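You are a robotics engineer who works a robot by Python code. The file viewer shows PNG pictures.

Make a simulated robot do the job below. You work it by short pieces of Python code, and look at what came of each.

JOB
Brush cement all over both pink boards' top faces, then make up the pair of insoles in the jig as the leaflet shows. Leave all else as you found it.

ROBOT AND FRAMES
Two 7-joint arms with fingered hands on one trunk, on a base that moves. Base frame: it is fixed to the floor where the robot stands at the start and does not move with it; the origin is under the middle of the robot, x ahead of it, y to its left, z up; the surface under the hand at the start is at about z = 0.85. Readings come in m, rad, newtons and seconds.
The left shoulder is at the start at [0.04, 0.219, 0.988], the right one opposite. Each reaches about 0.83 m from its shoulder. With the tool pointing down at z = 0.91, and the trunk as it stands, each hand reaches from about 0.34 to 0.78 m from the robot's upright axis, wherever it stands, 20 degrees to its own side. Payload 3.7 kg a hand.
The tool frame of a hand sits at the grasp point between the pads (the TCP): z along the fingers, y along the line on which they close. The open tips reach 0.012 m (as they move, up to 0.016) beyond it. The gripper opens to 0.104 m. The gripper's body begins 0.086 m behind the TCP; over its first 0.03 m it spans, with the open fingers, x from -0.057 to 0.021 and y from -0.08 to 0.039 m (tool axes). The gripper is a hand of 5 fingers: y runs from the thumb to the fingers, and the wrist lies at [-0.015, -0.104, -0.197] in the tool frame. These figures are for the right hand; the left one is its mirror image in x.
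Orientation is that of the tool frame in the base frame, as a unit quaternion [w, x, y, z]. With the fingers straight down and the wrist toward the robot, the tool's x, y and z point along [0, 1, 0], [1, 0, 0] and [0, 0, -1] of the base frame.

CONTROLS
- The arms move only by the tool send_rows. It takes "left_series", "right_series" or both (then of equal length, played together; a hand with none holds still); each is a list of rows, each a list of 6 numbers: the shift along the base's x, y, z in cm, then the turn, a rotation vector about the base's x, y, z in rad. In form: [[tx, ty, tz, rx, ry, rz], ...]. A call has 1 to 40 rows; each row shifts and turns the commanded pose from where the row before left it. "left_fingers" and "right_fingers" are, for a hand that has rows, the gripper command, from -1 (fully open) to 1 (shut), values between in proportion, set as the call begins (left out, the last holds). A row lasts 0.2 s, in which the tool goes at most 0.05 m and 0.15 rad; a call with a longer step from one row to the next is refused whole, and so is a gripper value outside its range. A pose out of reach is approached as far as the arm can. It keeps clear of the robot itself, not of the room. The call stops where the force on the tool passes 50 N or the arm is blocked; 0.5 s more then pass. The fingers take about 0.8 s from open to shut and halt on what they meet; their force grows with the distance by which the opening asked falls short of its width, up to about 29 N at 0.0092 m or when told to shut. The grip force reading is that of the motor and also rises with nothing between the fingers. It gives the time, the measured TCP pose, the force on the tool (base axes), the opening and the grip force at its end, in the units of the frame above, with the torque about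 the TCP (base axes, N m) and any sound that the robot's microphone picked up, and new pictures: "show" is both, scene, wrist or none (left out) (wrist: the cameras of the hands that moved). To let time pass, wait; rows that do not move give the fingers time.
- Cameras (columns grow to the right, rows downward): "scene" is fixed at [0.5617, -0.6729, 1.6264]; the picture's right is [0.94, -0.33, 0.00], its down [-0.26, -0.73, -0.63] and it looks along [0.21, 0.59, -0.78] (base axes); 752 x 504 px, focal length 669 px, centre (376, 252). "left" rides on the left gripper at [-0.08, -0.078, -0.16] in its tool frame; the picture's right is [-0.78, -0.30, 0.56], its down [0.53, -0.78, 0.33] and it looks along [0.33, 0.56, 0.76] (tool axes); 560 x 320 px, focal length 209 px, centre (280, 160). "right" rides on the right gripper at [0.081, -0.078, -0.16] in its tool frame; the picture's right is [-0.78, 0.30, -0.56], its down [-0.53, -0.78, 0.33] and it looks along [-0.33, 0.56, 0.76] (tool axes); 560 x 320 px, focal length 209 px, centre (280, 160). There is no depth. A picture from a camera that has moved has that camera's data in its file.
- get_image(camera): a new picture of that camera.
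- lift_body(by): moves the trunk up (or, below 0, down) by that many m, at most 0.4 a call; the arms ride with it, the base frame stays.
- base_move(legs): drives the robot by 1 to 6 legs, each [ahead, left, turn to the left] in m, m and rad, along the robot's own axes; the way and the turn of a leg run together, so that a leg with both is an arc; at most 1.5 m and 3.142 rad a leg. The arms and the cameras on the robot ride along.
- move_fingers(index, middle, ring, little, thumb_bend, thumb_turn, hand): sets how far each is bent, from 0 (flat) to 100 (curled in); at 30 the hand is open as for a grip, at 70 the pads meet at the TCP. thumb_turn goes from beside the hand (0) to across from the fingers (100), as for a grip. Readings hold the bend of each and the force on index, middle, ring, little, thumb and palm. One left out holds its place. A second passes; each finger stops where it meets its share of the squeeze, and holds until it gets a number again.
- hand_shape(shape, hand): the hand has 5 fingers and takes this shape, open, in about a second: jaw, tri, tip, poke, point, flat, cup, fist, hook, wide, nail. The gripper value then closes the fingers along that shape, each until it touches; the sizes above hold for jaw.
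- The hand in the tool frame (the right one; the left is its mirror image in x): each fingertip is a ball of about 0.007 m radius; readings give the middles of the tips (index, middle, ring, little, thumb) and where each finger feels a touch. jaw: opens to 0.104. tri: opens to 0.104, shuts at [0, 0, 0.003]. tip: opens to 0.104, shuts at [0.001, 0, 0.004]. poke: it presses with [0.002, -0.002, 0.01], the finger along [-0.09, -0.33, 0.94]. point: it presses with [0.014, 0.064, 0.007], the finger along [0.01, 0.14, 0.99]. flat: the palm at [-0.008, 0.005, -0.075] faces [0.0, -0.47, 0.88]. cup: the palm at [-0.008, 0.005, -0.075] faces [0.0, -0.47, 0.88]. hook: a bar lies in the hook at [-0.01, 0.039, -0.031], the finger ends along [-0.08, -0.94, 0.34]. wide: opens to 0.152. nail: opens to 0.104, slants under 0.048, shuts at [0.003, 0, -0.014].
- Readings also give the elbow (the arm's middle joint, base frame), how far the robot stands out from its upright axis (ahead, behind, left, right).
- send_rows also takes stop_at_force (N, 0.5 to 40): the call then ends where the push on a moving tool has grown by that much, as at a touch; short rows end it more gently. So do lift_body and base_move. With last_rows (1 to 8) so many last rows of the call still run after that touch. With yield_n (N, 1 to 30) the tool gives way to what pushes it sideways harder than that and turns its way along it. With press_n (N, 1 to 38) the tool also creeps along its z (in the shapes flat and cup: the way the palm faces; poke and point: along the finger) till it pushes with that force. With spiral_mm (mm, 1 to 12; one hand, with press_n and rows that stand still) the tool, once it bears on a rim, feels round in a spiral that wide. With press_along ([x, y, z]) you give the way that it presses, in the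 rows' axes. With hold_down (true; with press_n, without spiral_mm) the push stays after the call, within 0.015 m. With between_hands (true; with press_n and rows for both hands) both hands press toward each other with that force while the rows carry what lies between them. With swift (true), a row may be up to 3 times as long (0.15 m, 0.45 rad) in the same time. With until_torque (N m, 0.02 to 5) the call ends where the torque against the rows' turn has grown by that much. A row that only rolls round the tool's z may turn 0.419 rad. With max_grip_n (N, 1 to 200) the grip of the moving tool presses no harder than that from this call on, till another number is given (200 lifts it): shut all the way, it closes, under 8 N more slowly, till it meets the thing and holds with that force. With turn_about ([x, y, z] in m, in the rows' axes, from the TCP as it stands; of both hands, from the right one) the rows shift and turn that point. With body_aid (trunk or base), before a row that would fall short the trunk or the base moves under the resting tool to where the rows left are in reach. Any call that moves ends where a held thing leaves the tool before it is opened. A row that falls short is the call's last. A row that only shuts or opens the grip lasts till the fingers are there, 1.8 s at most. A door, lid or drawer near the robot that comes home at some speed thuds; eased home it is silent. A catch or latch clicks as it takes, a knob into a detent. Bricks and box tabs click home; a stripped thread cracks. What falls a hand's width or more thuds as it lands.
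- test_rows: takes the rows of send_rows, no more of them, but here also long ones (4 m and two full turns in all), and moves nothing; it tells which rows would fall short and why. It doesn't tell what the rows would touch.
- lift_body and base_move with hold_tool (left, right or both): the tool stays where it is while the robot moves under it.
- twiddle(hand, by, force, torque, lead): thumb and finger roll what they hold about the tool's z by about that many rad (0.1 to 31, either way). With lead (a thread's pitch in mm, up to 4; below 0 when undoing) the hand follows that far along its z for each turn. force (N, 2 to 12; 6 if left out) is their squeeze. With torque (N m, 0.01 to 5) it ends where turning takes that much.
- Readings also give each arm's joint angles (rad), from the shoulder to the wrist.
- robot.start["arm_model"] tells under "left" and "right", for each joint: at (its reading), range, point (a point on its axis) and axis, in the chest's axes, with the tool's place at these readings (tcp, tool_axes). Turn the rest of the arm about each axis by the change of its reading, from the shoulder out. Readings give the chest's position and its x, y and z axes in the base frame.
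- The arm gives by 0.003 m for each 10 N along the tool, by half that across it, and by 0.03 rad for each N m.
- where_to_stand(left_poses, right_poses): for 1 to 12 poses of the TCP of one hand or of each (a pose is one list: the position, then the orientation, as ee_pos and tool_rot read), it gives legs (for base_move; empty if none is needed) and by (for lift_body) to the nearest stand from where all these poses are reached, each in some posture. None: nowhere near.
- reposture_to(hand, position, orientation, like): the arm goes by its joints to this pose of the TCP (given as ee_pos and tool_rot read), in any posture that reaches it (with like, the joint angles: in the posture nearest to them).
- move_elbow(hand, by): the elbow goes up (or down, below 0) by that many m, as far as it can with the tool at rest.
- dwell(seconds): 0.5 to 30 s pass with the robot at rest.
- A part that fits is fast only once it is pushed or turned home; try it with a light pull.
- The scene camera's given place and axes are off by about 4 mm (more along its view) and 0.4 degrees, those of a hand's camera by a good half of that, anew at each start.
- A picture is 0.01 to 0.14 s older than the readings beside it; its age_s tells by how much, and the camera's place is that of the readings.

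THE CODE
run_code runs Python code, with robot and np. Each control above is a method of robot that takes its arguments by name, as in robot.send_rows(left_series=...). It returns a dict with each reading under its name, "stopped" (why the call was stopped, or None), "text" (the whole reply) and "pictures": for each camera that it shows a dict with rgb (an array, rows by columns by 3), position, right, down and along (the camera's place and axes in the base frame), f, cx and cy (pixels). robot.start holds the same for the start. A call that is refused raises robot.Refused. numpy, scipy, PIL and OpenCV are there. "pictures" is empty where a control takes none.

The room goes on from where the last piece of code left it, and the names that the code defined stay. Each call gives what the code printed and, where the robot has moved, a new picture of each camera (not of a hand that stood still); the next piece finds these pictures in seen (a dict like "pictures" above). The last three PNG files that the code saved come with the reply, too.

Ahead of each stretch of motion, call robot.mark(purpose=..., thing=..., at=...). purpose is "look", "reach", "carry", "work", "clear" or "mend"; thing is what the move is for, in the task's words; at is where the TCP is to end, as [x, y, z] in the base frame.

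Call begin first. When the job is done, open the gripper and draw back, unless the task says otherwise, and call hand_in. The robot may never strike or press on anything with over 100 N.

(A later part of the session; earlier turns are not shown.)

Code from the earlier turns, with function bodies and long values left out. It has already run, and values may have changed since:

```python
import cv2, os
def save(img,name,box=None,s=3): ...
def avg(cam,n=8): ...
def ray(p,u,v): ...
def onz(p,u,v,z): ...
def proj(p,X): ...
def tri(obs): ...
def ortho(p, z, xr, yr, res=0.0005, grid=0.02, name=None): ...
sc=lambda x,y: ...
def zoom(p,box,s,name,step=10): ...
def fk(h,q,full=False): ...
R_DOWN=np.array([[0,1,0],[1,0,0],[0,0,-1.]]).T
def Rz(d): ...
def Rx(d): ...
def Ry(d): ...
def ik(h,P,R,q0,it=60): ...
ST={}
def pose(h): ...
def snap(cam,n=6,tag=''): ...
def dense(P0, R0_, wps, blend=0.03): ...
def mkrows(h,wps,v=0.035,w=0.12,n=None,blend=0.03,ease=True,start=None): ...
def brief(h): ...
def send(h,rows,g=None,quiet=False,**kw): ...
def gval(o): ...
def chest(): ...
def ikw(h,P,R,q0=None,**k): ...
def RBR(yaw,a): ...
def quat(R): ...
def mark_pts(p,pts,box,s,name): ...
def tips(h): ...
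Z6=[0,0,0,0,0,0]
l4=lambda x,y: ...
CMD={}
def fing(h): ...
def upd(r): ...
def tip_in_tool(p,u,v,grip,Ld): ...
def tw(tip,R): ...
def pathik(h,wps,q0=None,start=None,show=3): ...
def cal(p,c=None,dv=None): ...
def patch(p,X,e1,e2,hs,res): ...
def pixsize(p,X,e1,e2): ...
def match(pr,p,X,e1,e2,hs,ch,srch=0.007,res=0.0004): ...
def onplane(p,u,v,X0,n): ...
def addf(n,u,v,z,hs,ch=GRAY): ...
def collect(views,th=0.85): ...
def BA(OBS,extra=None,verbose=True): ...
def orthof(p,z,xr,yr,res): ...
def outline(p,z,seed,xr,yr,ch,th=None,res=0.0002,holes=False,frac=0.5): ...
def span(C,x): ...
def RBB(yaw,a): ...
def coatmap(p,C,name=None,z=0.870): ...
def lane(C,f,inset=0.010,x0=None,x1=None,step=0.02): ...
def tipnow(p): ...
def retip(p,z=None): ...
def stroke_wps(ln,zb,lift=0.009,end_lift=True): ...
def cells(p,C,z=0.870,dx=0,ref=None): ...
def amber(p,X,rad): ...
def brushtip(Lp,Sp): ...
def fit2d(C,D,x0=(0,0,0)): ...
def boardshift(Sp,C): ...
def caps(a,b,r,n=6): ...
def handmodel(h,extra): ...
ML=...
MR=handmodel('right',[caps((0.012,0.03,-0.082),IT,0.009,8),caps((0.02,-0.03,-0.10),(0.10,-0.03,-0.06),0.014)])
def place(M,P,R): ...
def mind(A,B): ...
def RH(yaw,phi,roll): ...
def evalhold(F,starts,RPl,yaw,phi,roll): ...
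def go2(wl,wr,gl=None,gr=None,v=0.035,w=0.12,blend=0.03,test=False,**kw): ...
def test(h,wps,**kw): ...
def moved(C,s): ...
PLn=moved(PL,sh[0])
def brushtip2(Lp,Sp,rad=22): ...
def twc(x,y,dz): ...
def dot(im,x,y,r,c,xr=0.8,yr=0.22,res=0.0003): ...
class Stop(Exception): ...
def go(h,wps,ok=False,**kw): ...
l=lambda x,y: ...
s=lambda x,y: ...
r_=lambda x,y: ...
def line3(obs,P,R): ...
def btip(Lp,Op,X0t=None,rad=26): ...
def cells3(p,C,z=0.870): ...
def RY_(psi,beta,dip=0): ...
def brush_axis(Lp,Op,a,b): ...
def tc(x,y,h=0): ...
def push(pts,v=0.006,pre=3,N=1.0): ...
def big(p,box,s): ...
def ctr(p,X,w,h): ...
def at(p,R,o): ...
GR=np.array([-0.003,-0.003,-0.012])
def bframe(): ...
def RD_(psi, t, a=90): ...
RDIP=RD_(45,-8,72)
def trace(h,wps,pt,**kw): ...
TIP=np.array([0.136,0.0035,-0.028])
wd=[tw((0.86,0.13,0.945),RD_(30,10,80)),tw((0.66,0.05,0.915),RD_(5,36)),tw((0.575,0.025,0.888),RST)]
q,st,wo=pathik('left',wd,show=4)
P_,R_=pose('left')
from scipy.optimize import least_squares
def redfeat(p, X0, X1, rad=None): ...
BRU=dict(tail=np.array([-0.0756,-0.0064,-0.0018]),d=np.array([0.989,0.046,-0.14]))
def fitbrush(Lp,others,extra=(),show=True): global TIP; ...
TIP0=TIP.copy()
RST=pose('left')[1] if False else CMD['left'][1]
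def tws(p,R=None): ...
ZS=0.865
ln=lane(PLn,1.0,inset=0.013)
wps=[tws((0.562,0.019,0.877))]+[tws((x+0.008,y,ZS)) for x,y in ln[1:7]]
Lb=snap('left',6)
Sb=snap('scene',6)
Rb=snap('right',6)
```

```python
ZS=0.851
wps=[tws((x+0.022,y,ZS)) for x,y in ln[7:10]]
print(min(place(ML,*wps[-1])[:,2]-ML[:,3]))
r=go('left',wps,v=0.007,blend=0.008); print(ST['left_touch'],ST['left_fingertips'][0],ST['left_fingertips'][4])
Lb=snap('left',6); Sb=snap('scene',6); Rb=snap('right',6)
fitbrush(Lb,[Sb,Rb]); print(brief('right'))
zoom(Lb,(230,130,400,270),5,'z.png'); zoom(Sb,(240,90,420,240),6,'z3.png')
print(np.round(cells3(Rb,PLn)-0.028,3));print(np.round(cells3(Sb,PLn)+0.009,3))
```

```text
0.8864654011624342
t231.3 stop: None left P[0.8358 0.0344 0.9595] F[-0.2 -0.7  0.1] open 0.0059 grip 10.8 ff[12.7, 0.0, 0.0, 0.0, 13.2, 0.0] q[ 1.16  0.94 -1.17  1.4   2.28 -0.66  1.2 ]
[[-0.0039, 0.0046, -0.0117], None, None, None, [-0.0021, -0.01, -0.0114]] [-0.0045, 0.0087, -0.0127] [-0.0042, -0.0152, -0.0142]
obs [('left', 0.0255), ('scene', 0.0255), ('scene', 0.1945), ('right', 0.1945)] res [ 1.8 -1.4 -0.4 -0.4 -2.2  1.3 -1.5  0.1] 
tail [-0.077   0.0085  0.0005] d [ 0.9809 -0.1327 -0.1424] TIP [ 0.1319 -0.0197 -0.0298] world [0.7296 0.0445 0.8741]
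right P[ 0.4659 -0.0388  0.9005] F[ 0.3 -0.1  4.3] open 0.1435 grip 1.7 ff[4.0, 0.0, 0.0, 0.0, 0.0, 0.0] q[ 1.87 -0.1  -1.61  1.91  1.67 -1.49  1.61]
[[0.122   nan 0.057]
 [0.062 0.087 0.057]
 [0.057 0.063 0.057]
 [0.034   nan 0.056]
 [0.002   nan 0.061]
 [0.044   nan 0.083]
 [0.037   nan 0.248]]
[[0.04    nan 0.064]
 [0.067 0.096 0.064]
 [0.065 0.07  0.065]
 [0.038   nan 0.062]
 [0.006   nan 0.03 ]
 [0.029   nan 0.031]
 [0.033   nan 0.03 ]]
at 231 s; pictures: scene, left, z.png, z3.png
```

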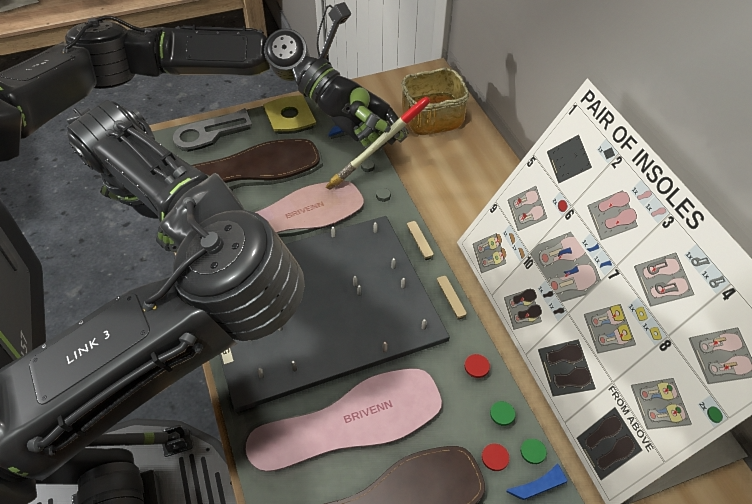

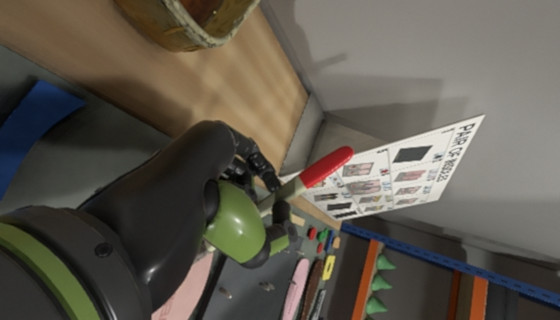

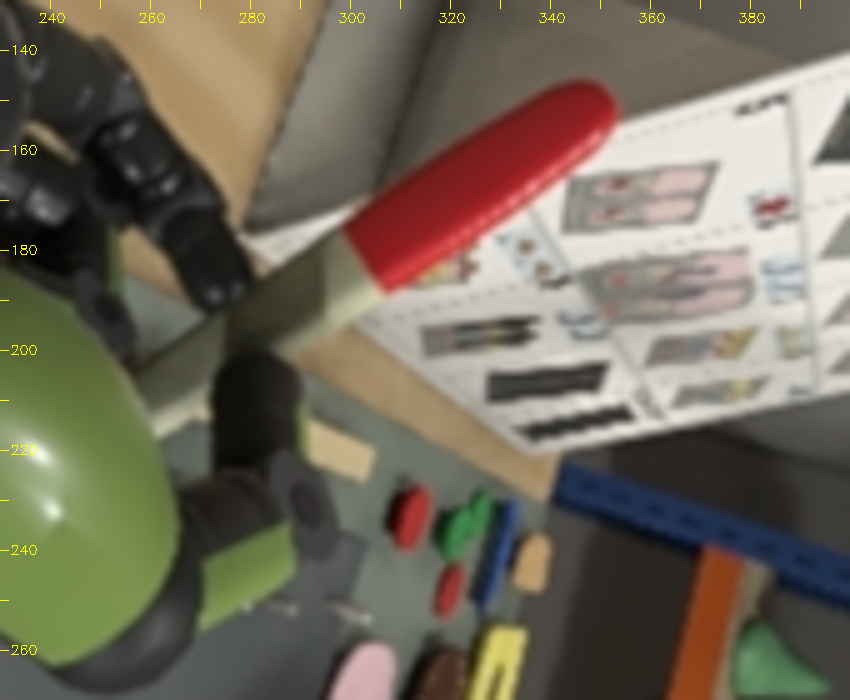

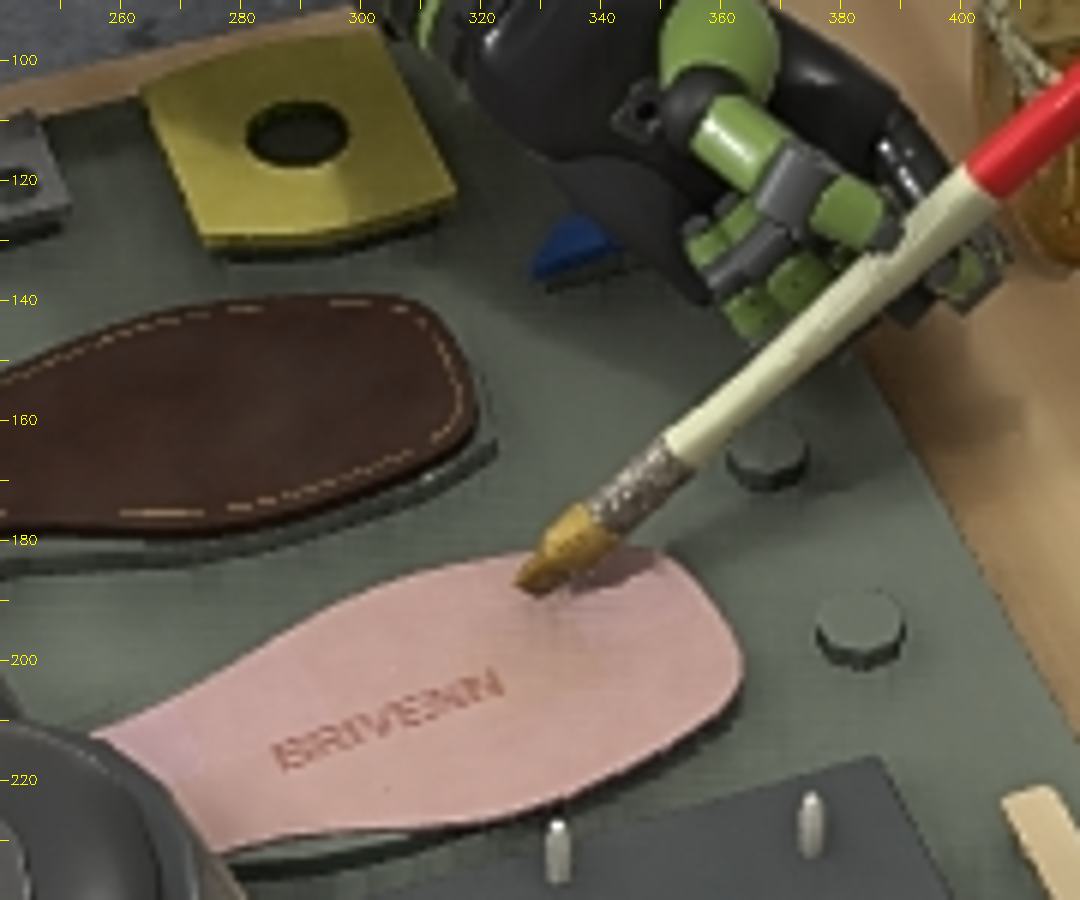

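```python
def seq(h,segs,g=None,**kw):
    st=CMD.get(h) or pose(h); rows=[]
    for wps,o in segs:
        rows+=mkrows(h,wps,start=st,**o); Rl=st[1]
        for w_ in wps:
            if w_[1] is not None: Rl=w_[1]
        st=(np.array(wps[-1][0],float),Rl)
    for i in range(0,len(rows),40):
        r=send(h,rows[i:i+40],g if i==0 else None,**kw)
        if r['stopped']: CMD[h]=None; raise Stop(r['stopped'])
    CMD[h]=st; return r
LAG=0.028; ZT=0.874
def stroke(pts,v=0.010,zs=None,R=None,lift=True,lag=None):
    zs=ZS if zs is None else zs; lag=LAG if lag is None else lag; x0,y0=pts[0]; x1,y1=pts[-1]
    segs=[([tws((x0+0.02,y0,0.892),R),tws((x0,y0,ZT+0.006),R)],dict(v=0.04,blend=0.012)),
          ([tws((x0+0.001,y0,ZT),R),tws((x0+lag*0.9,y0,zs),R)]+[tws((x+lag,y,zs),R) for x,y in pts[1:]],dict(v=v,blend=0.008,ease=False))]
    if lift: segs.append(([tws((x1+0.004,y1,ZT+0.003),R),tws((x1-0.005,y1,0.892),R)],dict(v=0.02,blend=0.006,ease=False)))
    return segs
def check(C,cams=('right','scene'),pic=True):
    global Lb,Sb,Rb
    Lb=snap('left',4); Sb=snap('scene',6); Rb=snap('right',6); fitbrush(Lb,[Sb,Rb])
    print(np.round(np.c_[cells3(Rb,C)-0.028,cells3(Sb,C)+0.004],3)); print(brief('right'))
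    if pic: coatmap(Rb,C,'c.png'); zoom(Lb,(230,130,400,270),5,'z.png')
rl=lane(PLn,0.0,inset=0.013,x0=0.556,x1=0.770); print(np.round(rl,3).tolist())
segs=[([tws((0.75+LAG,0.046,ZS)),tws((0.772+LAG,0.036,ZS))],dict(v=0.009,blend=0.008,ease=False)),
      ([tws((0.776,0.036,ZT+0.003)),tws((0.765,0.032,0.892))],dict(v=0.02,blend=0.006,ease=False))]+stroke(rl)
print(min(mind(place(ML,*w_),place(MR,*pose('right'))) for s_,o in segs for w_ in s_))
r=seq('left',segs); check(PLn)
```

```text
[[0.556, -0.013], [0.577, -0.012], [0.599, -0.006], [0.62, -0.001], [0.642, 0.001], [0.663, -0.001], [0.684, -0.007], [0.706, -0.011], [0.727, -0.009], [0.749, -0.004], [0.77, 0.005]]
0.0529277979332418
t239.7 stop: None left P[ 0.8575 -0.021   0.96  ] F[-0.9 -0.4  0.2] open 0.0055 grip 10.7 ff[13.2, 0.1, 0.0, 0.1, 13.6, 0.1] q[ 1.2   0.81 -1.22  1.36  2.18 -0.6   1.3 ]
t241.4 stop: None left P[ 0.8503 -0.0113  1.    ] F[-1.   0.9  0.3] open 0.0085 grip 5.0 ff[5.4, 0.0, 0.0, 0.0, 4.5, 0.1] q[ 1.3   0.87 -1.25  1.41  2.18 -0.62  1.38]
obs [('left', 0.0255), ('scene', 0.0255), ('right', 0.1945)] res [ 1.4 -2.  -1.3  1.5 -1.   0.1] 
tail [-0.0729 -0.0071  0.0012] d [ 0.9836 -0.029  -0.1778] TIP [ 0.1366 -0.0132 -0.0367] world [0.7452 0.0055 0.9059]
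[[0.076   nan 0.059 0.078   nan 0.057]
 [0.057 0.083 0.057 0.059 0.087 0.058]
 [0.058 0.063 0.078 0.06  0.065 0.082]
 [0.035   nan 0.077 0.033   nan 0.08 ]
 [0.002   nan 0.08  0.006   nan 0.018]
 [0.043   nan 0.082 0.031   nan 0.028]
 [0.038   nan 0.258 0.031   nan 0.027]]
right P[ 0.4659 -0.0388  0.9005] F[0.5 0.4 2.9] open 0.1436 grip 2.0 ff[3.4, 0.1, 0.0, 0.0, 0.1, 0.1] q[ 1.87 -0.11 -1.62  1.91  1.66 -1.48  1.61]
at 241 s; pictures: scene, left, c.png, z.png
```

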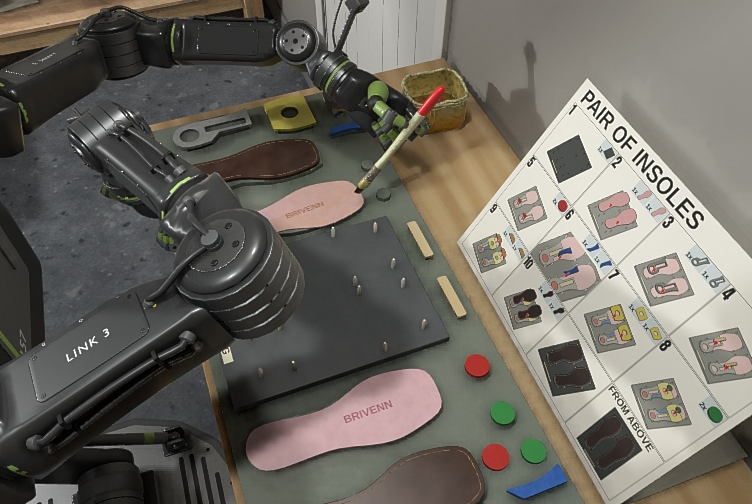

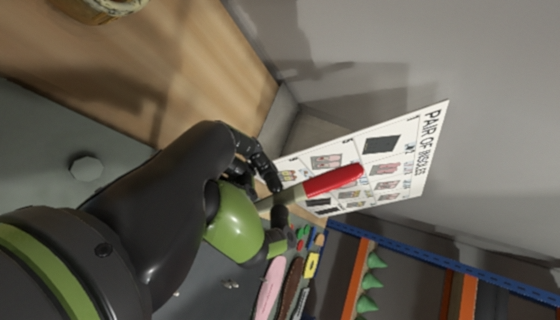

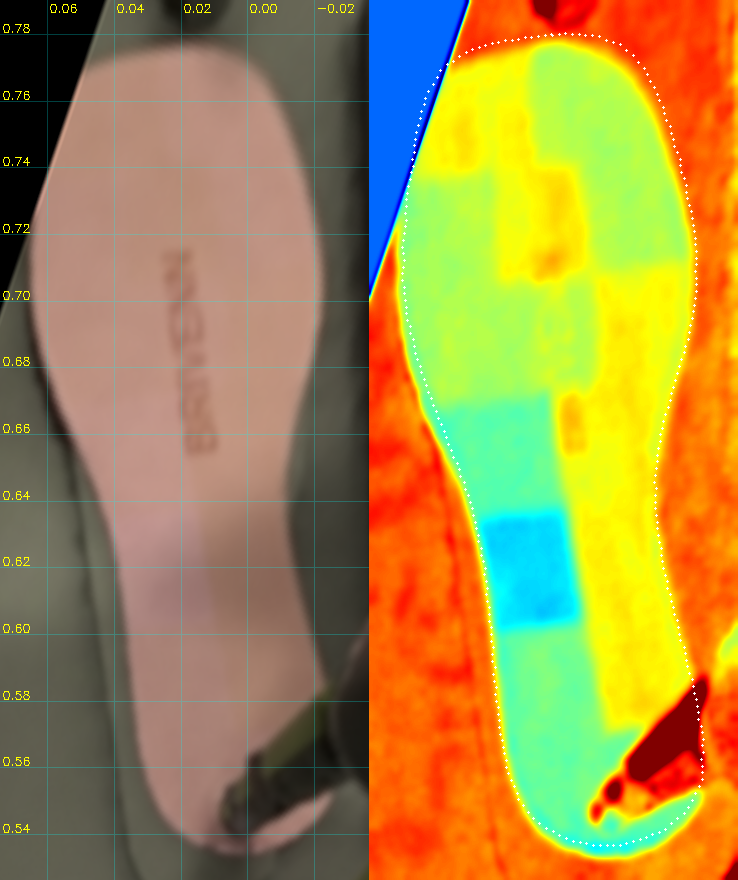

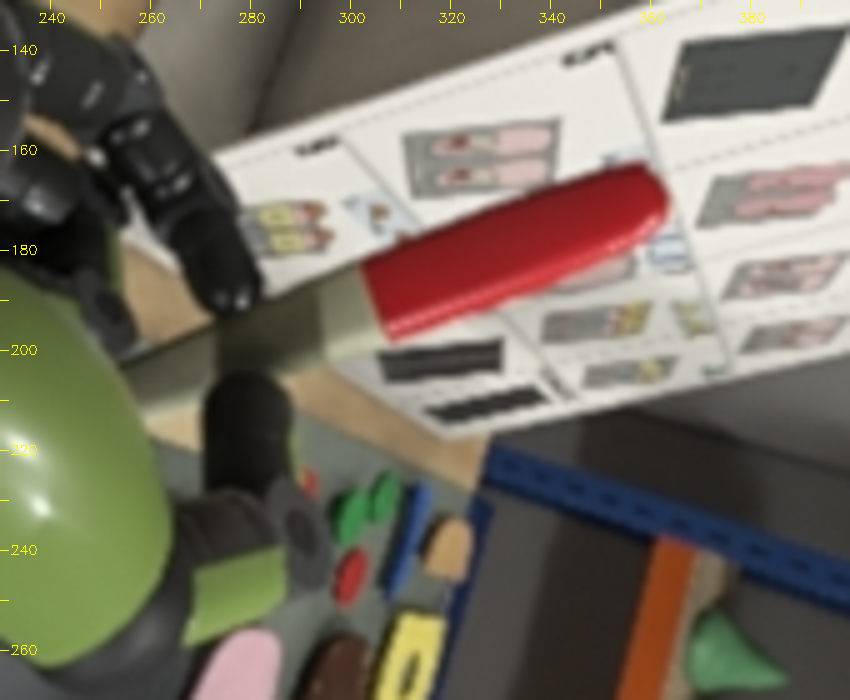

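```python
print(ST['left_touch'],ST['left_fingertips']); print(r['text'][:1500])
zoom(Sb,(330,80,460,210),8,'z3.png'); zoom(Rb,(370,0,500,70),8,'z2.png')
```

```text
[[-0.0028, 0.0019, -0.0111], None, None, None, [-0.0029, -0.0127, -0.0118]] [[-0.0048, 0.007, -0.0132], [0.0083, -0.0025, -0.0584], [0.0251, -0.0038, -0.0636], [0.0371, -0.0054, -0.0702], [-0.0012, -0.0181, -0.0156]]
clock: 241.4
left_ee_pos: [0.8503, -0.0113, 1.0]
left_tool_rot: [-0.333, -0.235, -0.633, 0.658]
left_wrist_force: [-1.0, 0.9, 0.3]
left_ft_torque: [-0.02, 0.01, -0.01]
left_opening: 0.0085
left_grasp_force: 5.0
left_shape: nail
left_bend: [75.0, 100.0, 100.0, 100.0, 50.0, 100.0]
left_finger forces: [5.4, 0.0, 0.0, 0.0, 4.5, 0.1]
left_fingertips: [[-0.0048, 0.007, -0.0132], [0.0083, -0.0025, -0.0584], [0.0251, -0.0038, -0.0636], [0.0371, -0.0054, -0.0702], [-0.0012, -0.0181, -0.0156]]
left_touch: [[-0.0028, 0.0019, -0.0111], -, -, -, [-0.0029, -0.0127, -0.0118]]
left_joint angles: [1.295, 0.866, -1.246, 1.41, 2.18, -0.621, 1.384]
left_elbow: [0.4779, 0.3027, 1.0238]
right_ee_pos: [0.4659, -0.0388, 0.9005]
right_tool_rot: [-0.099, 0.546, 0.802, -0.219]
right_wrist_force: [0.5, 0.4, 2.9]
right_still pressing with: 4
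right_ft_torque: [0.14, -0.27, 0.01]
right_opening: 0.1436
right_grasp_force: 2.0
right_shape: fingers
right_bend: [5.0, 100.0, 100.0, 100.0, 34.0, 17.0]
right_finger forces: [3.4, 0.1, 0.0, 0.0, 0.1, 0.1]
right_fingertips: [[0.01, 0.0898, -0.0165], [-0.0095, -0.0071, -0.0576], [-0.0237, -0.01, -0.0621], [-0.0357, -0.0102, -0.0669], [0.1007, -0.0332, -0.0582]]
right_touch: [[0.0129, 0.0951, -0.0152], -, -, -, -]
right_joint angles: [1.871, -0.106, -1.618, 1.909, 1.662, -1.484, 1.611]
right_elbow: [0.5611, -0.3097, 1.1699]
left joints allow a turn about the tool's z of: [1.745, -1.222]
trunk travel left (down, up): [-0.315, 0.157]
robot x, y, heading: [0.2237, -0.1481
at 241 s; pictures: z3.png, z2.png
```

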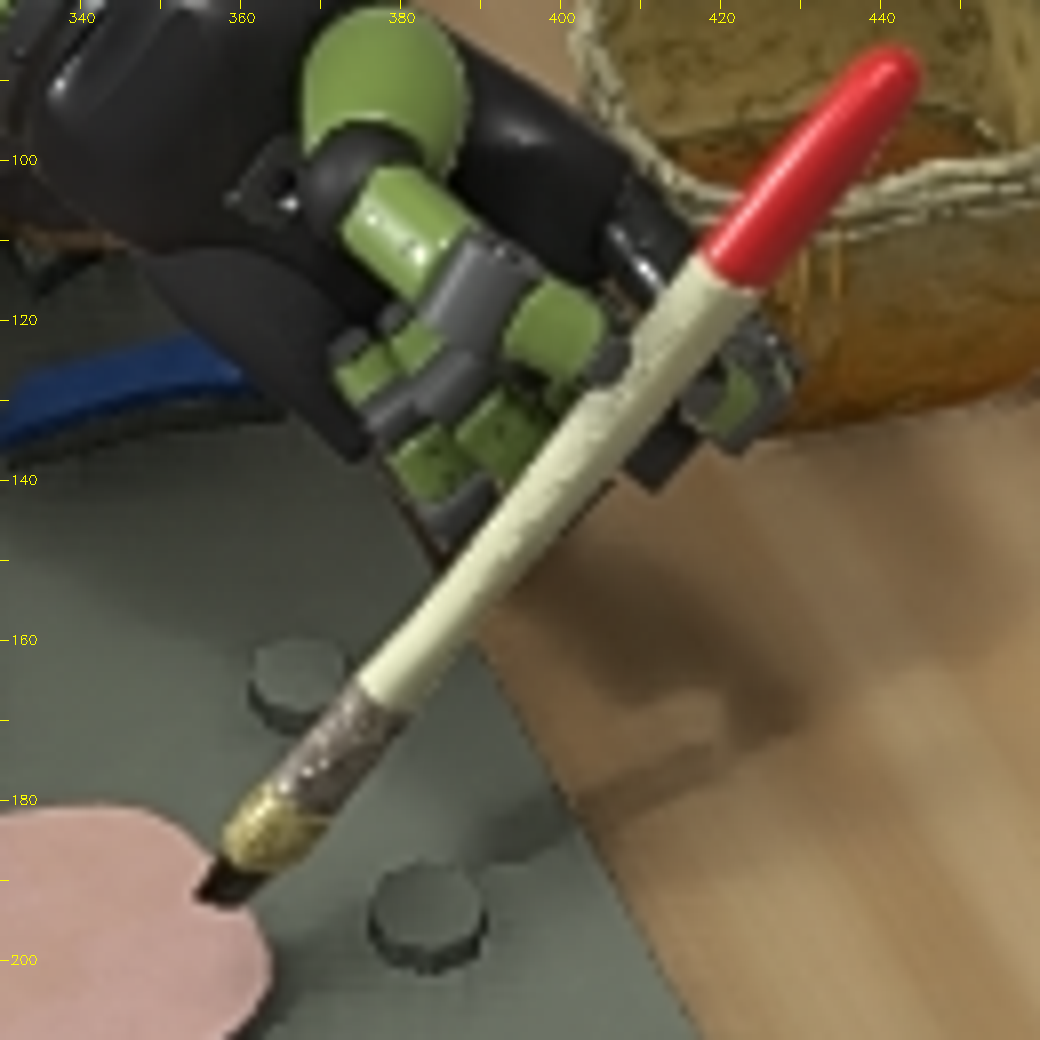

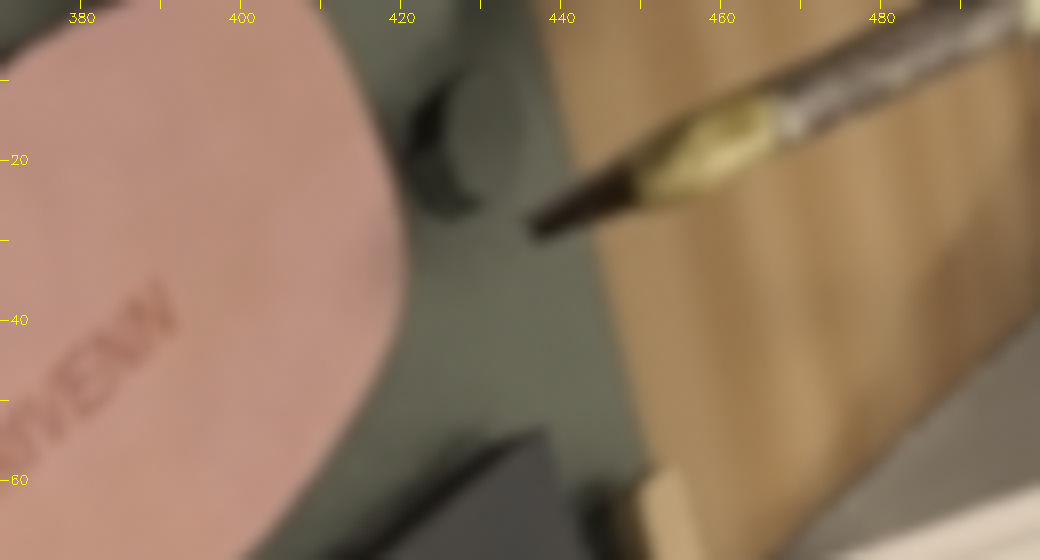

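```python
fitbrush(Lb,[],extra=[(cal(Sb),0.213,(356,192.3)),(cal(Rb),0.213,(436.5,29)),(cal(Sb),0.0,(443.3,86.3))])
robot.mark(purpose='work',thing='dip the brush in the cement',at=[0.985,0.128,0.997])
TIP=np.array([0.135,0.002,-0.032])
wd=[tw((0.83,0.08,0.945),RD_(20,20,84)),tw((0.92,0.165,0.95),RD_(40,-4,74)),tw((0.961,0.177,0.94),RDIP)]
print(np.round(trace('left',wd,TIP),3)[::2].tolist())
r=go('left',wd,g=1,max_grip_n=10); print(ST['left_touch'],ST['left_elbow'])
Lb=snap('left',4); Sb=snap('scene',6); P_,R_=pose('left'); print(proj(cal(Sb),P_+R_@TIP))
zoom(Sb,(370,0,520,150),6,'z2.png'); zoom(Lb,(230,130,400,270),5,'z.png')
```

```text
obs [('scene', 0.213), ('right', 0.213), ('scene', 0.0), ('left', 0.0255)] res [-0.6  1.4 -1.1 -0.6 -0.5  0.   1.  -1. ] 
tail [-0.0762 -0.013   0.002 ] d [ 0.9803  0.1087 -0.1652] TIP [ 0.1326  0.0101 -0.0332] world [0.7655 0.0031 0.8933]
[[0.769, 0.015, 0.904], [0.806, 0.054, 0.928], [0.846, 0.093, 0.943], [0.884, 0.129, 0.945], [0.923, 0.164, 0.948], [0.961, 0.177, 0.94]]
t244.2 stop: None left P[0.9892 0.126  1.0673] F[0.1 0.  0.5] open 0.0082 grip 4.8 ff[5.0, 0.0, 0.1, 0.1, 4.2, 0.1] q[ 1.38  0.78 -1.22  1.22  0.44 -0.37  2.3 ]
[[-0.0036, 0.0031, -0.0108], None, None, None, [-0.0014, -0.0114, -0.0097]] [0.499, 0.2829, 1.0382]
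[433.8013  76.934 ]
at 244 s; pictures: scene, left, z2.png, z.png
```

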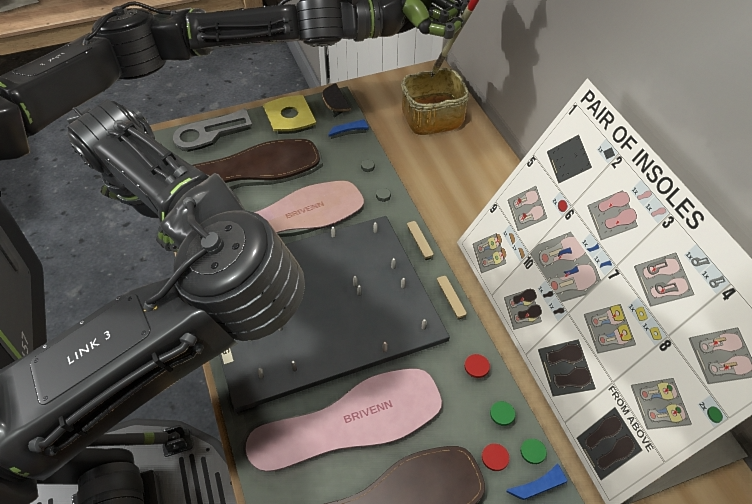

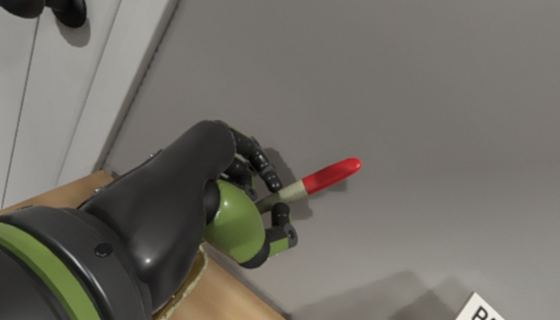

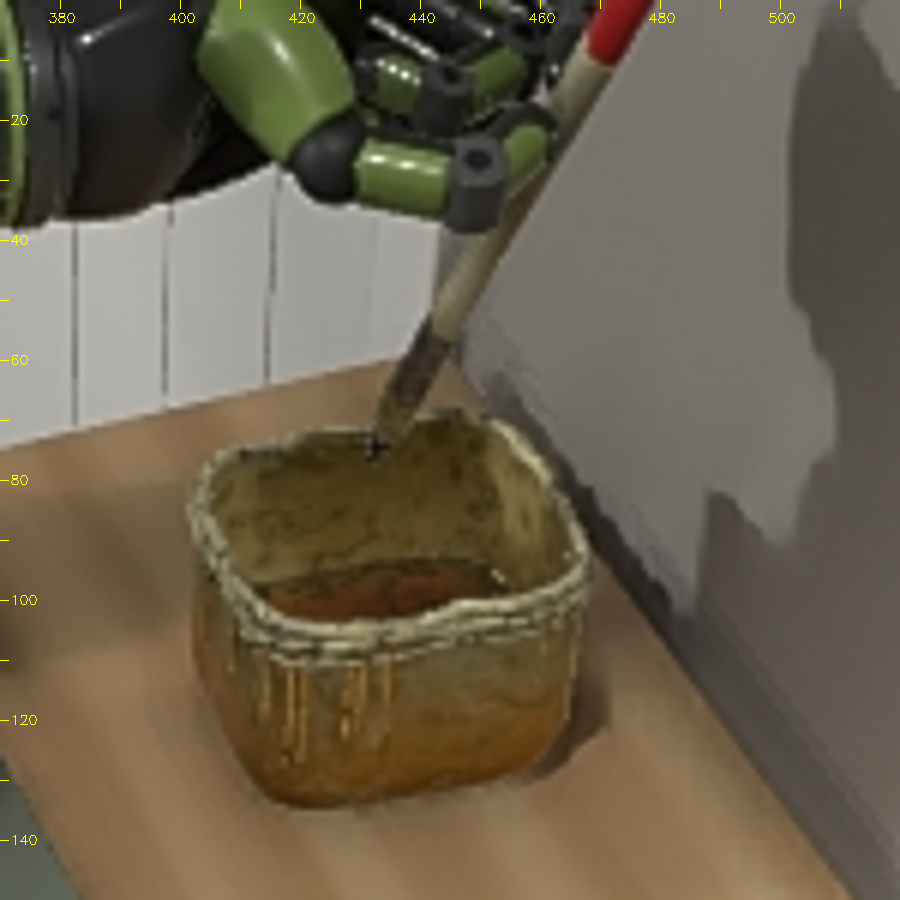

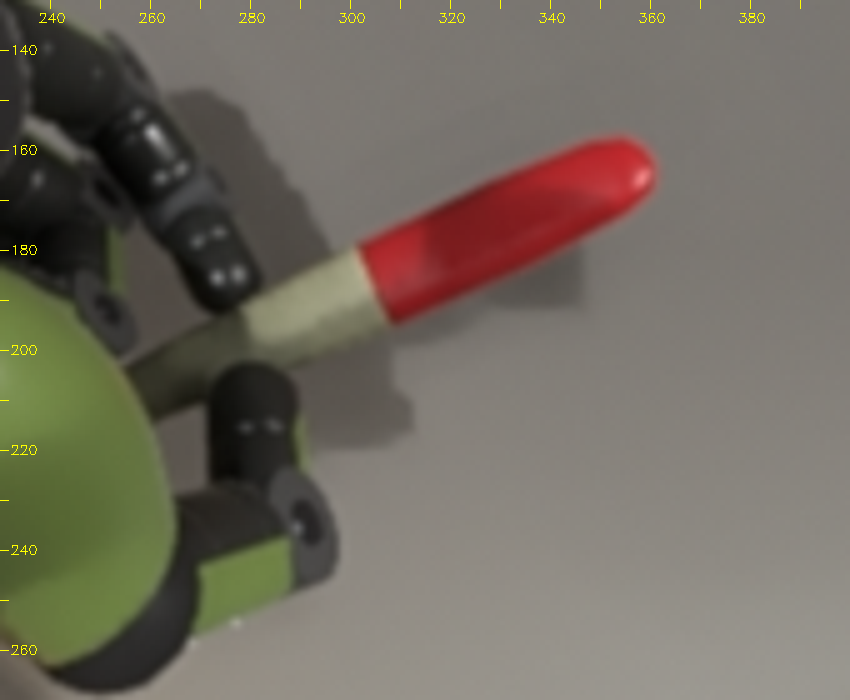

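```python
fitbrush(Lb,[],extra=[(cal(Sb),0.213,(431.5,77)),(cal(Sb),0.049,(470.3,10))])
RSET=Rz(-55)@Rx(-2.5)@R_DOWN@bframe().T
pin=np.array([-0.003,-0.0045,-0.0105])
def atp(p,R): return (np.array(p,float)-R@pin,R)
wd=[tw((0.955,0.14,0.952),RD_(20,-4,50)),atp((0.895,0.02,0.94),Rz(-35)@Rx(-10)@R_DOWN@bframe().T),atp((0.882,0.02,0.885),RSET),atp((0.882,0.02,0.8635),RSET)]
print(np.round(trace('left',wd,TIP),3).tolist())
q,st,wo=pathik('left',wd,show=4); print(wo); test('left',wd)
print(min(place(ML,*tw((0.961,0.177,0.868),RDIP))[:,2]-ML[:,3]))
```

```text
obs [('scene', 0.213), ('scene', 0.049), ('left', 0.0255)] res [-0.2  0.2 -0.3 -2.8 -0.4  1.1] 
tail [-0.0742 -0.0047  0.0049] d [ 0.9817  0.0185 -0.1897] TIP [ 0.1349 -0.0008 -0.0355] world [0.9564 0.1743 0.9406]
[[0.955, 0.173, 0.941], [0.953, 0.166, 0.943], [0.953, 0.158, 0.945], [0.953, 0.151, 0.948], [0.952, 0.146, 0.948], [0.954, 0.147, 0.946], [0.956, 0.15, 0.943], [0.958, 0.154, 0.94], [0.96, 0.156, 0.936], [0.962, 0.157, 0.933], [0.965, 0.156, 0.93], [0.968, 0.153, 0.927], [0.971, 0.149, 0.924], [0.973, 0.143, 0.921], [0.977, 0.136, 0.917], [0.982, 0.127, 0.909], [0.989, 0.117, 0.898], [0.995, 0.106, 0.887], [0.998, 0.099, 0.872], [0.998, 0.099, 0.859]]
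0 [0.9894 0.1187 1.0649] e0.000 mg0.84 [ 1.45  0.77 -1.32  1.19  0.62 -0.33  2.17] [0.5  0.28 1.05]
4 [0.9823 0.0539 1.0476] e0.000 mg0.89 [ 1.64  0.63 -1.52  0.93  1.89 -0.49  0.84] [0.53 0.25 1.09]
8 [0.9524 0.035  1.0047] e0.000 mg0.71 [ 1.55  0.53 -1.29  0.74  1.96 -0.85  0.23] [0.55 0.22 1.08]
12 [0.918  0.0235 0.9566] e0.000 mg0.54 [ 1.55  0.41 -1.23  0.58  1.89 -1.13 -0.19] [0.56 0.19 1.07]
16 [0.8915 0.0168 0.9003] e0.000 mg0.39 [ 1.51  0.3  -1.21  0.43  1.83 -1.3  -0.64] [0.57 0.15 1.07]
19 [0.8852 0.0168 0.8526] e0.000 mg0.21 [ 1.47  0.2  -1.17  0.24  1.81 -1.34 -0.93] [0.58 0.12 1.05]
(np.float64(4.036863078493316e-07), np.float64(0.2099479810097279))
every row is in reach
0.9448542897038629
at 244 s; pictures: scene
```

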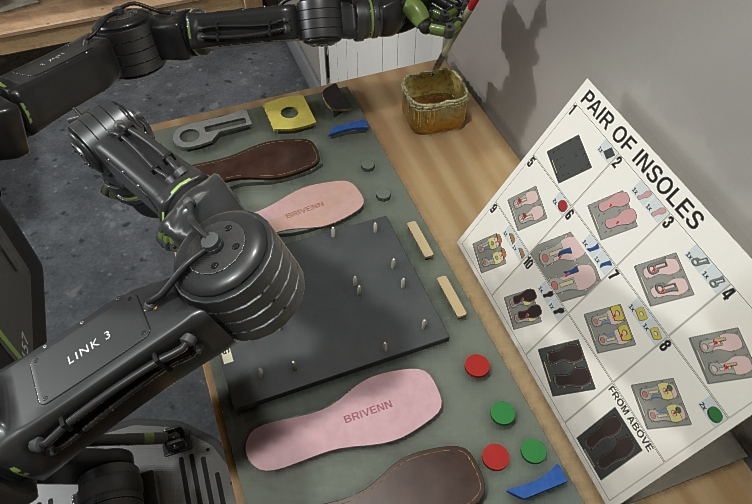

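```python
RSET=Rz(-50)@Rx(-5)@R_DOWN
wd=[tw((0.955,0.135,0.96),RD_(20,-4,48)),atp((0.89,0.01,0.955),Rz(-38)@Rx(-14)@R_DOWN),atp((0.882,0.018,0.89),RSET),atp((0.882,0.018,0.8645),RSET)]
tr=trace('left',wd,TIP); print(np.round(tr[tr[:,1]>0.105],3).tolist())
q,st,wo=pathik('left',wd,show=0); print(q,wo); t=test('left',wd)
assert 'every row' in t and tr[(tr[:,1]>0.118)][:,2].min()>0.93
robot.mark(purpose='mend',thing='brush',at=list(map(float,wd[-1][0])))
r=go('left',wd,blend=0.02); print(ST['left_touch'],tips('left')[[0,4]])
Lb=snap('left',4); Sb=snap('scene',6)
ortho(cal(Sb),0.861,(0.78,1.02),(-0.08,0.16),0.0003,0.01,'o2.png'); zoom(Lb,(200,110,420,290),5,'z.png')
```

```text
[[0.955, 0.173, 0.942], [0.953, 0.165, 0.945], [0.952, 0.156, 0.949], [0.953, 0.148, 0.953], [0.951, 0.142, 0.955], [0.953, 0.142, 0.956], [0.957, 0.145, 0.955], [0.959, 0.148, 0.954], [0.961, 0.151, 0.952], [0.964, 0.151, 0.951], [0.967, 0.15, 0.95], [0.97, 0.147, 0.95], [0.973, 0.143, 0.949], [0.975, 0.137, 0.948], [0.978, 0.129, 0.947], [0.982, 0.122, 0.945], [0.984, 0.114, 0.93], [0.989, 0.108, 0.911]]
[ 1.4211  0.4101 -1.2695  0.7424  1.7354 -1.137  -0.6272] (np.float64(2.2573536289919118e-12), np.float64(0.5641496263666691))
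every row is in reach
t248.8 stop: None left P[0.8856 0.0154 0.854 ] F[1.1 0.5 0.7] open 0.0096 grip 4.9 ff[5.6, 0.0, 0.1, 0.1, 5.2, 0.1] q[ 1.48  0.43 -1.47  0.76  1.92 -1.06 -0.64]
[[-0.002, 0.002, -0.0098], None, None, None, [-0.0014, -0.0121, -0.0096]] [[0.8877 0.008  0.868 ]
 [0.8738 0.0288 0.8691]]
at 249 s; pictures: scene, left, o2.png, z.png
```

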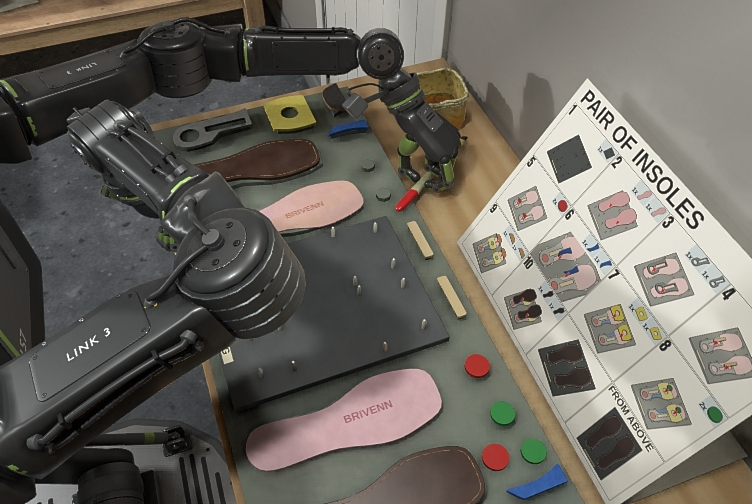

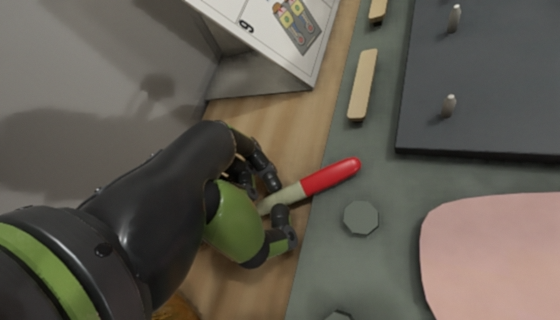

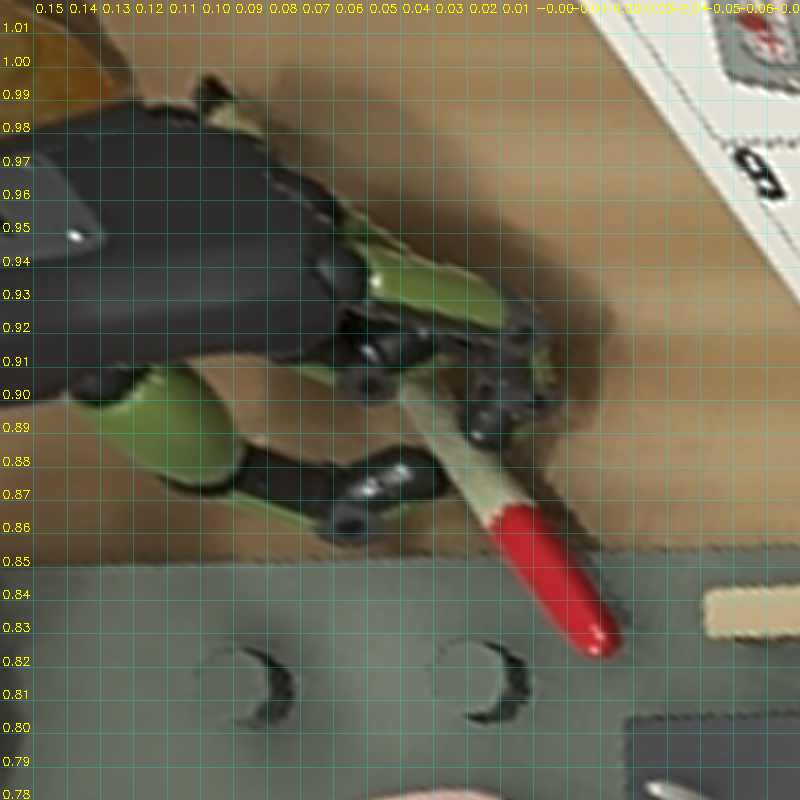

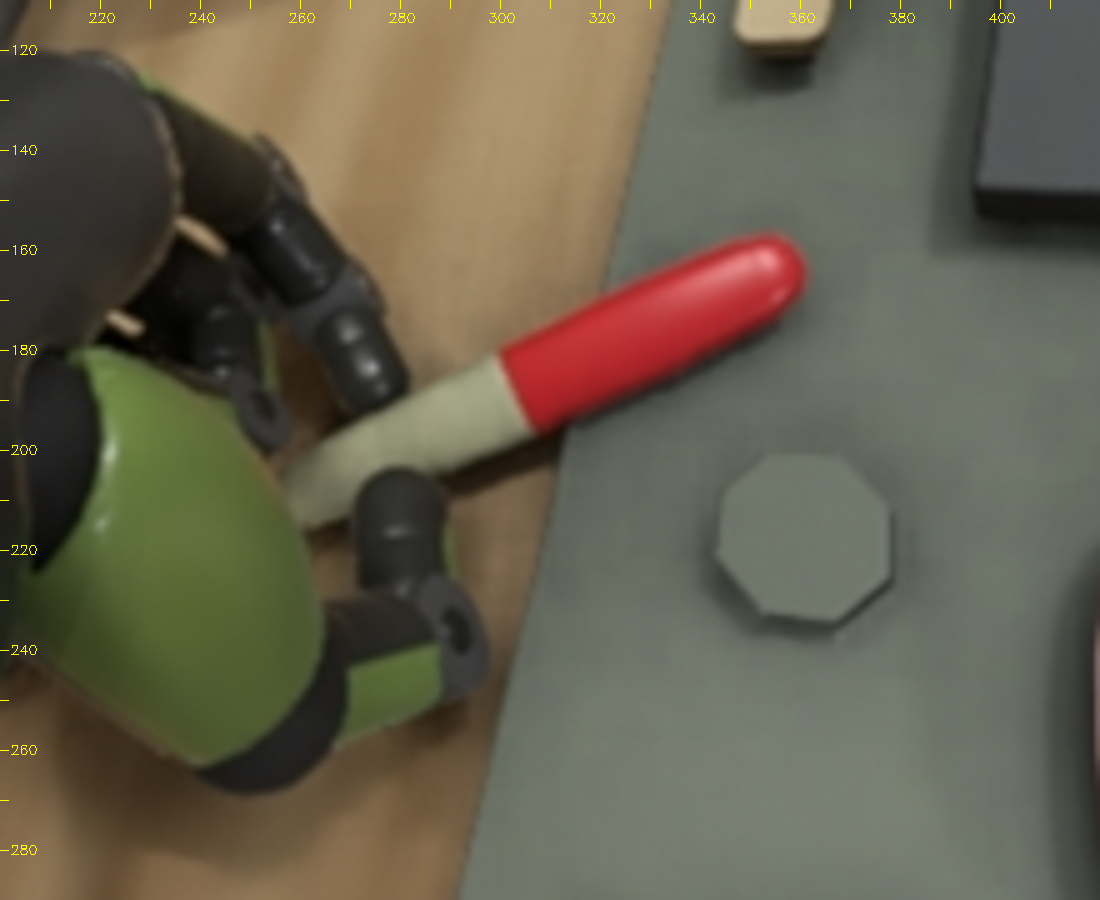

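```python
P_,R_=CMD['left']
r=go('left',[(P_+[0,0,-0.0025],R_)],v=0.002)
r=send('left',[Z6]*3,g=gval(0.026)); print(ST['left_touch'],tips('left')[[0,4]])
Lb=snap('left',8); Sb=snap('scene',8)
zoom(Sb,(385,140,475,220),11,'z2.png'); zoom(Lb,(240,140,380,250),8,'z.png')
```

```text
t249.6 stop: None left P[0.8865 0.0144 0.8534] F[0.1 0.5 1.4] open 0.0097 grip 4.3 ff[5.7, 0.0, 0.0, 0.0, 6.1, 0.1] q[ 1.48  0.43 -1.47  0.75  1.92 -1.06 -0.65]
t251.2 stop: None left P[0.8859 0.0136 0.8529] F[ 0.6  0.3 -0.1] open 0.0260 grip 0.1 ff[0.1, 0.0, 0.0, 0.0, 0.1, 0.1] q[ 1.48  0.43 -1.47  0.75  1.92 -1.06 -0.65]
None [[ 0.8988 -0.0018  0.8678]
 [ 0.8716  0.0295  0.8682]]
at 251 s; pictures: scene, left, z2.png, z.png
```

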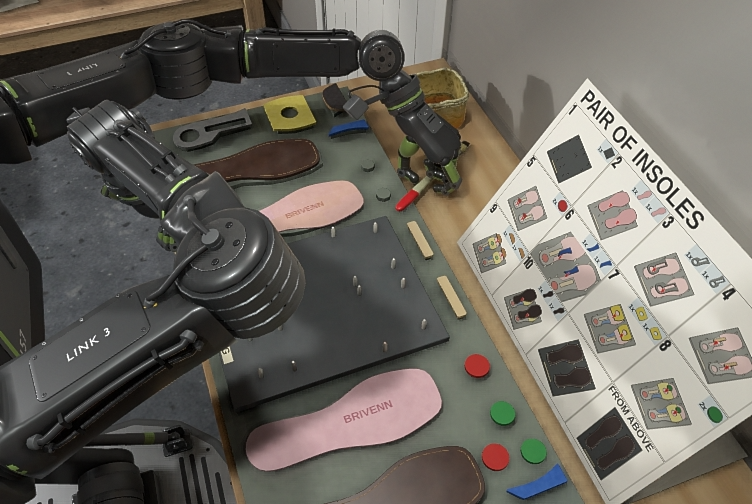

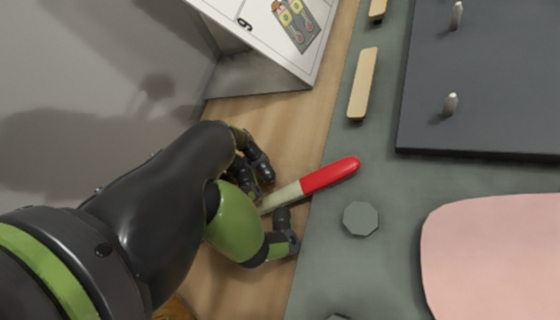

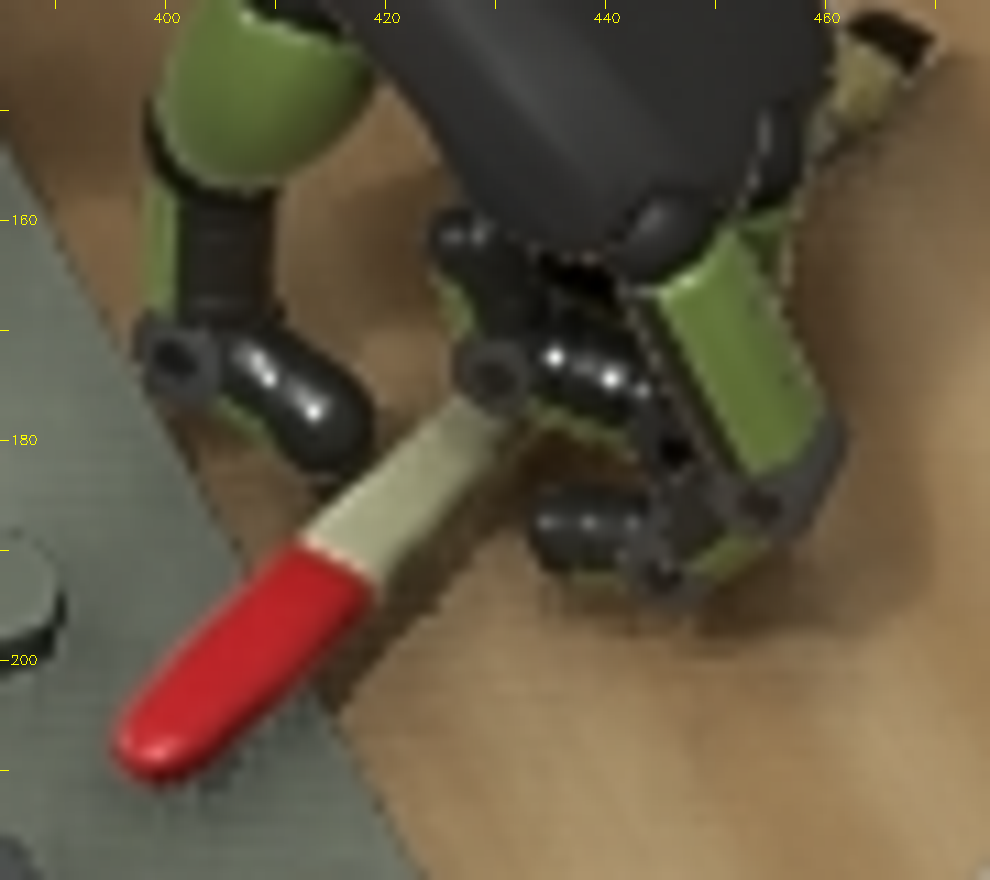

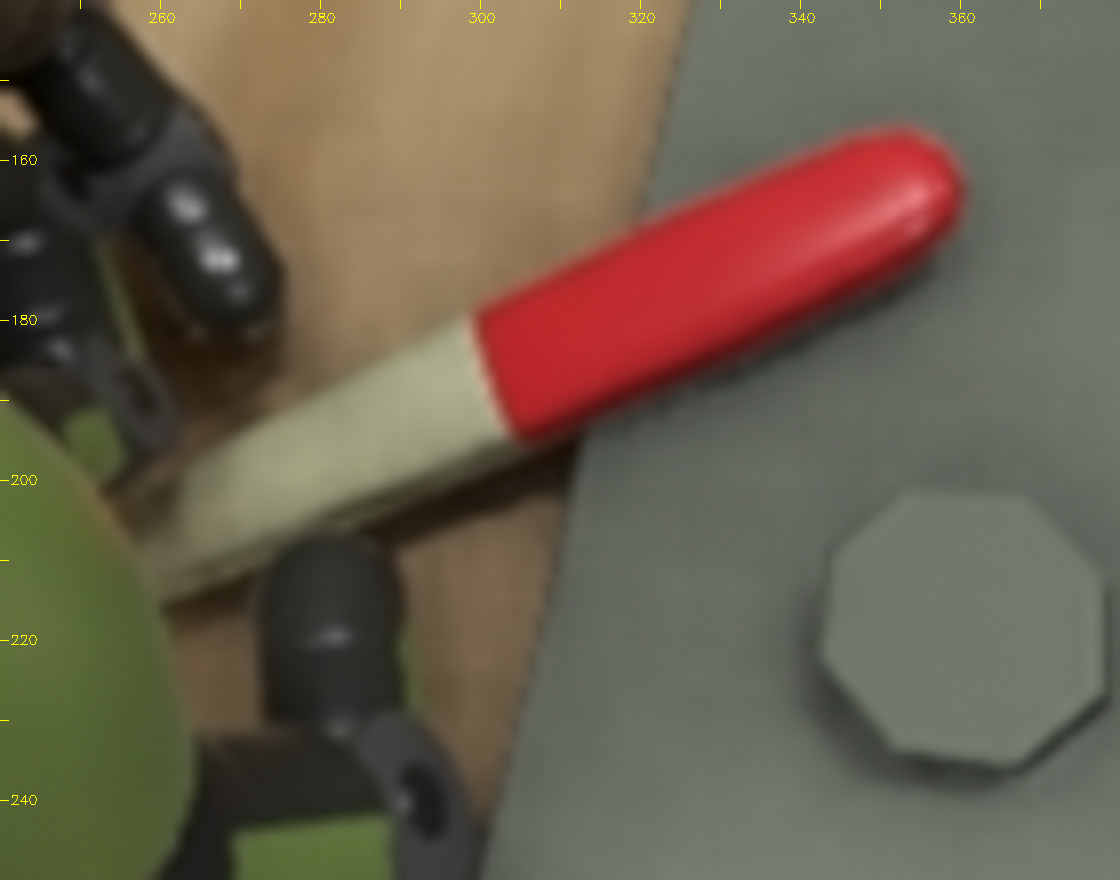

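```python
Lc,Sc_=cal(Lb),cal(Sb)
A1,res=tri([(Lc,299.2,179.8),(Sc_,418.8,193.2)]); print('far top edge at red start',A1,res)
A2,res=tri([(Lc,304.2,194.3),(Sc_,412.5,189.0)]); print('near top edge',A2,res)
T_,res=tri([(Lc,360.3,161.8),(Sc_,396.8,209.8)]); print('tail',T_,res)
tipw=onz(Sc_,467,142.5,0.8545); print('tip',tipw)
ip,res=tri([(Lc,292.8,240),(Sc_,400.7,172.8)]); print('thumb IP pin',ip,Lb['R'].T@(ip-Lb['tcp']),res)
M_=(A1+A2)/2; d=(tipw-T_)/np.linalg.norm(tipw-T_); print(d,np.degrees(np.arctan2(d[1],d[0])),np.linalg.norm(tipw-T_),M_+d*0.04)
```

```text
far top edge at red start [ 0.8667 -0.0042  0.8664] [array([-1. , -0.2]), array([-0.5,  0.3])]
near top edge [0.8595 0.0068 0.867 ] [array([-2.3, -0.5]), array([-1. ,  0.7])]
tail [ 0.8216 -0.0261  0.8669] [array([-1.1, -0.3]), array([-0.5,  0.2])]
tip [0.9947 0.0916 0.8545]
thumb IP pin [0.8537 0.0416 0.8733] [-0.0085 -0.0422 -0.0197] [array([-0.6, -0.1]), array([-0.2,  0.2])]
[ 0.8254  0.5614 -0.0593] 34.21897065618044 0.20962988147815545 [0.8961 0.0237 0.8643]
at 251 s; pictures: none, as the robot has not moved
```

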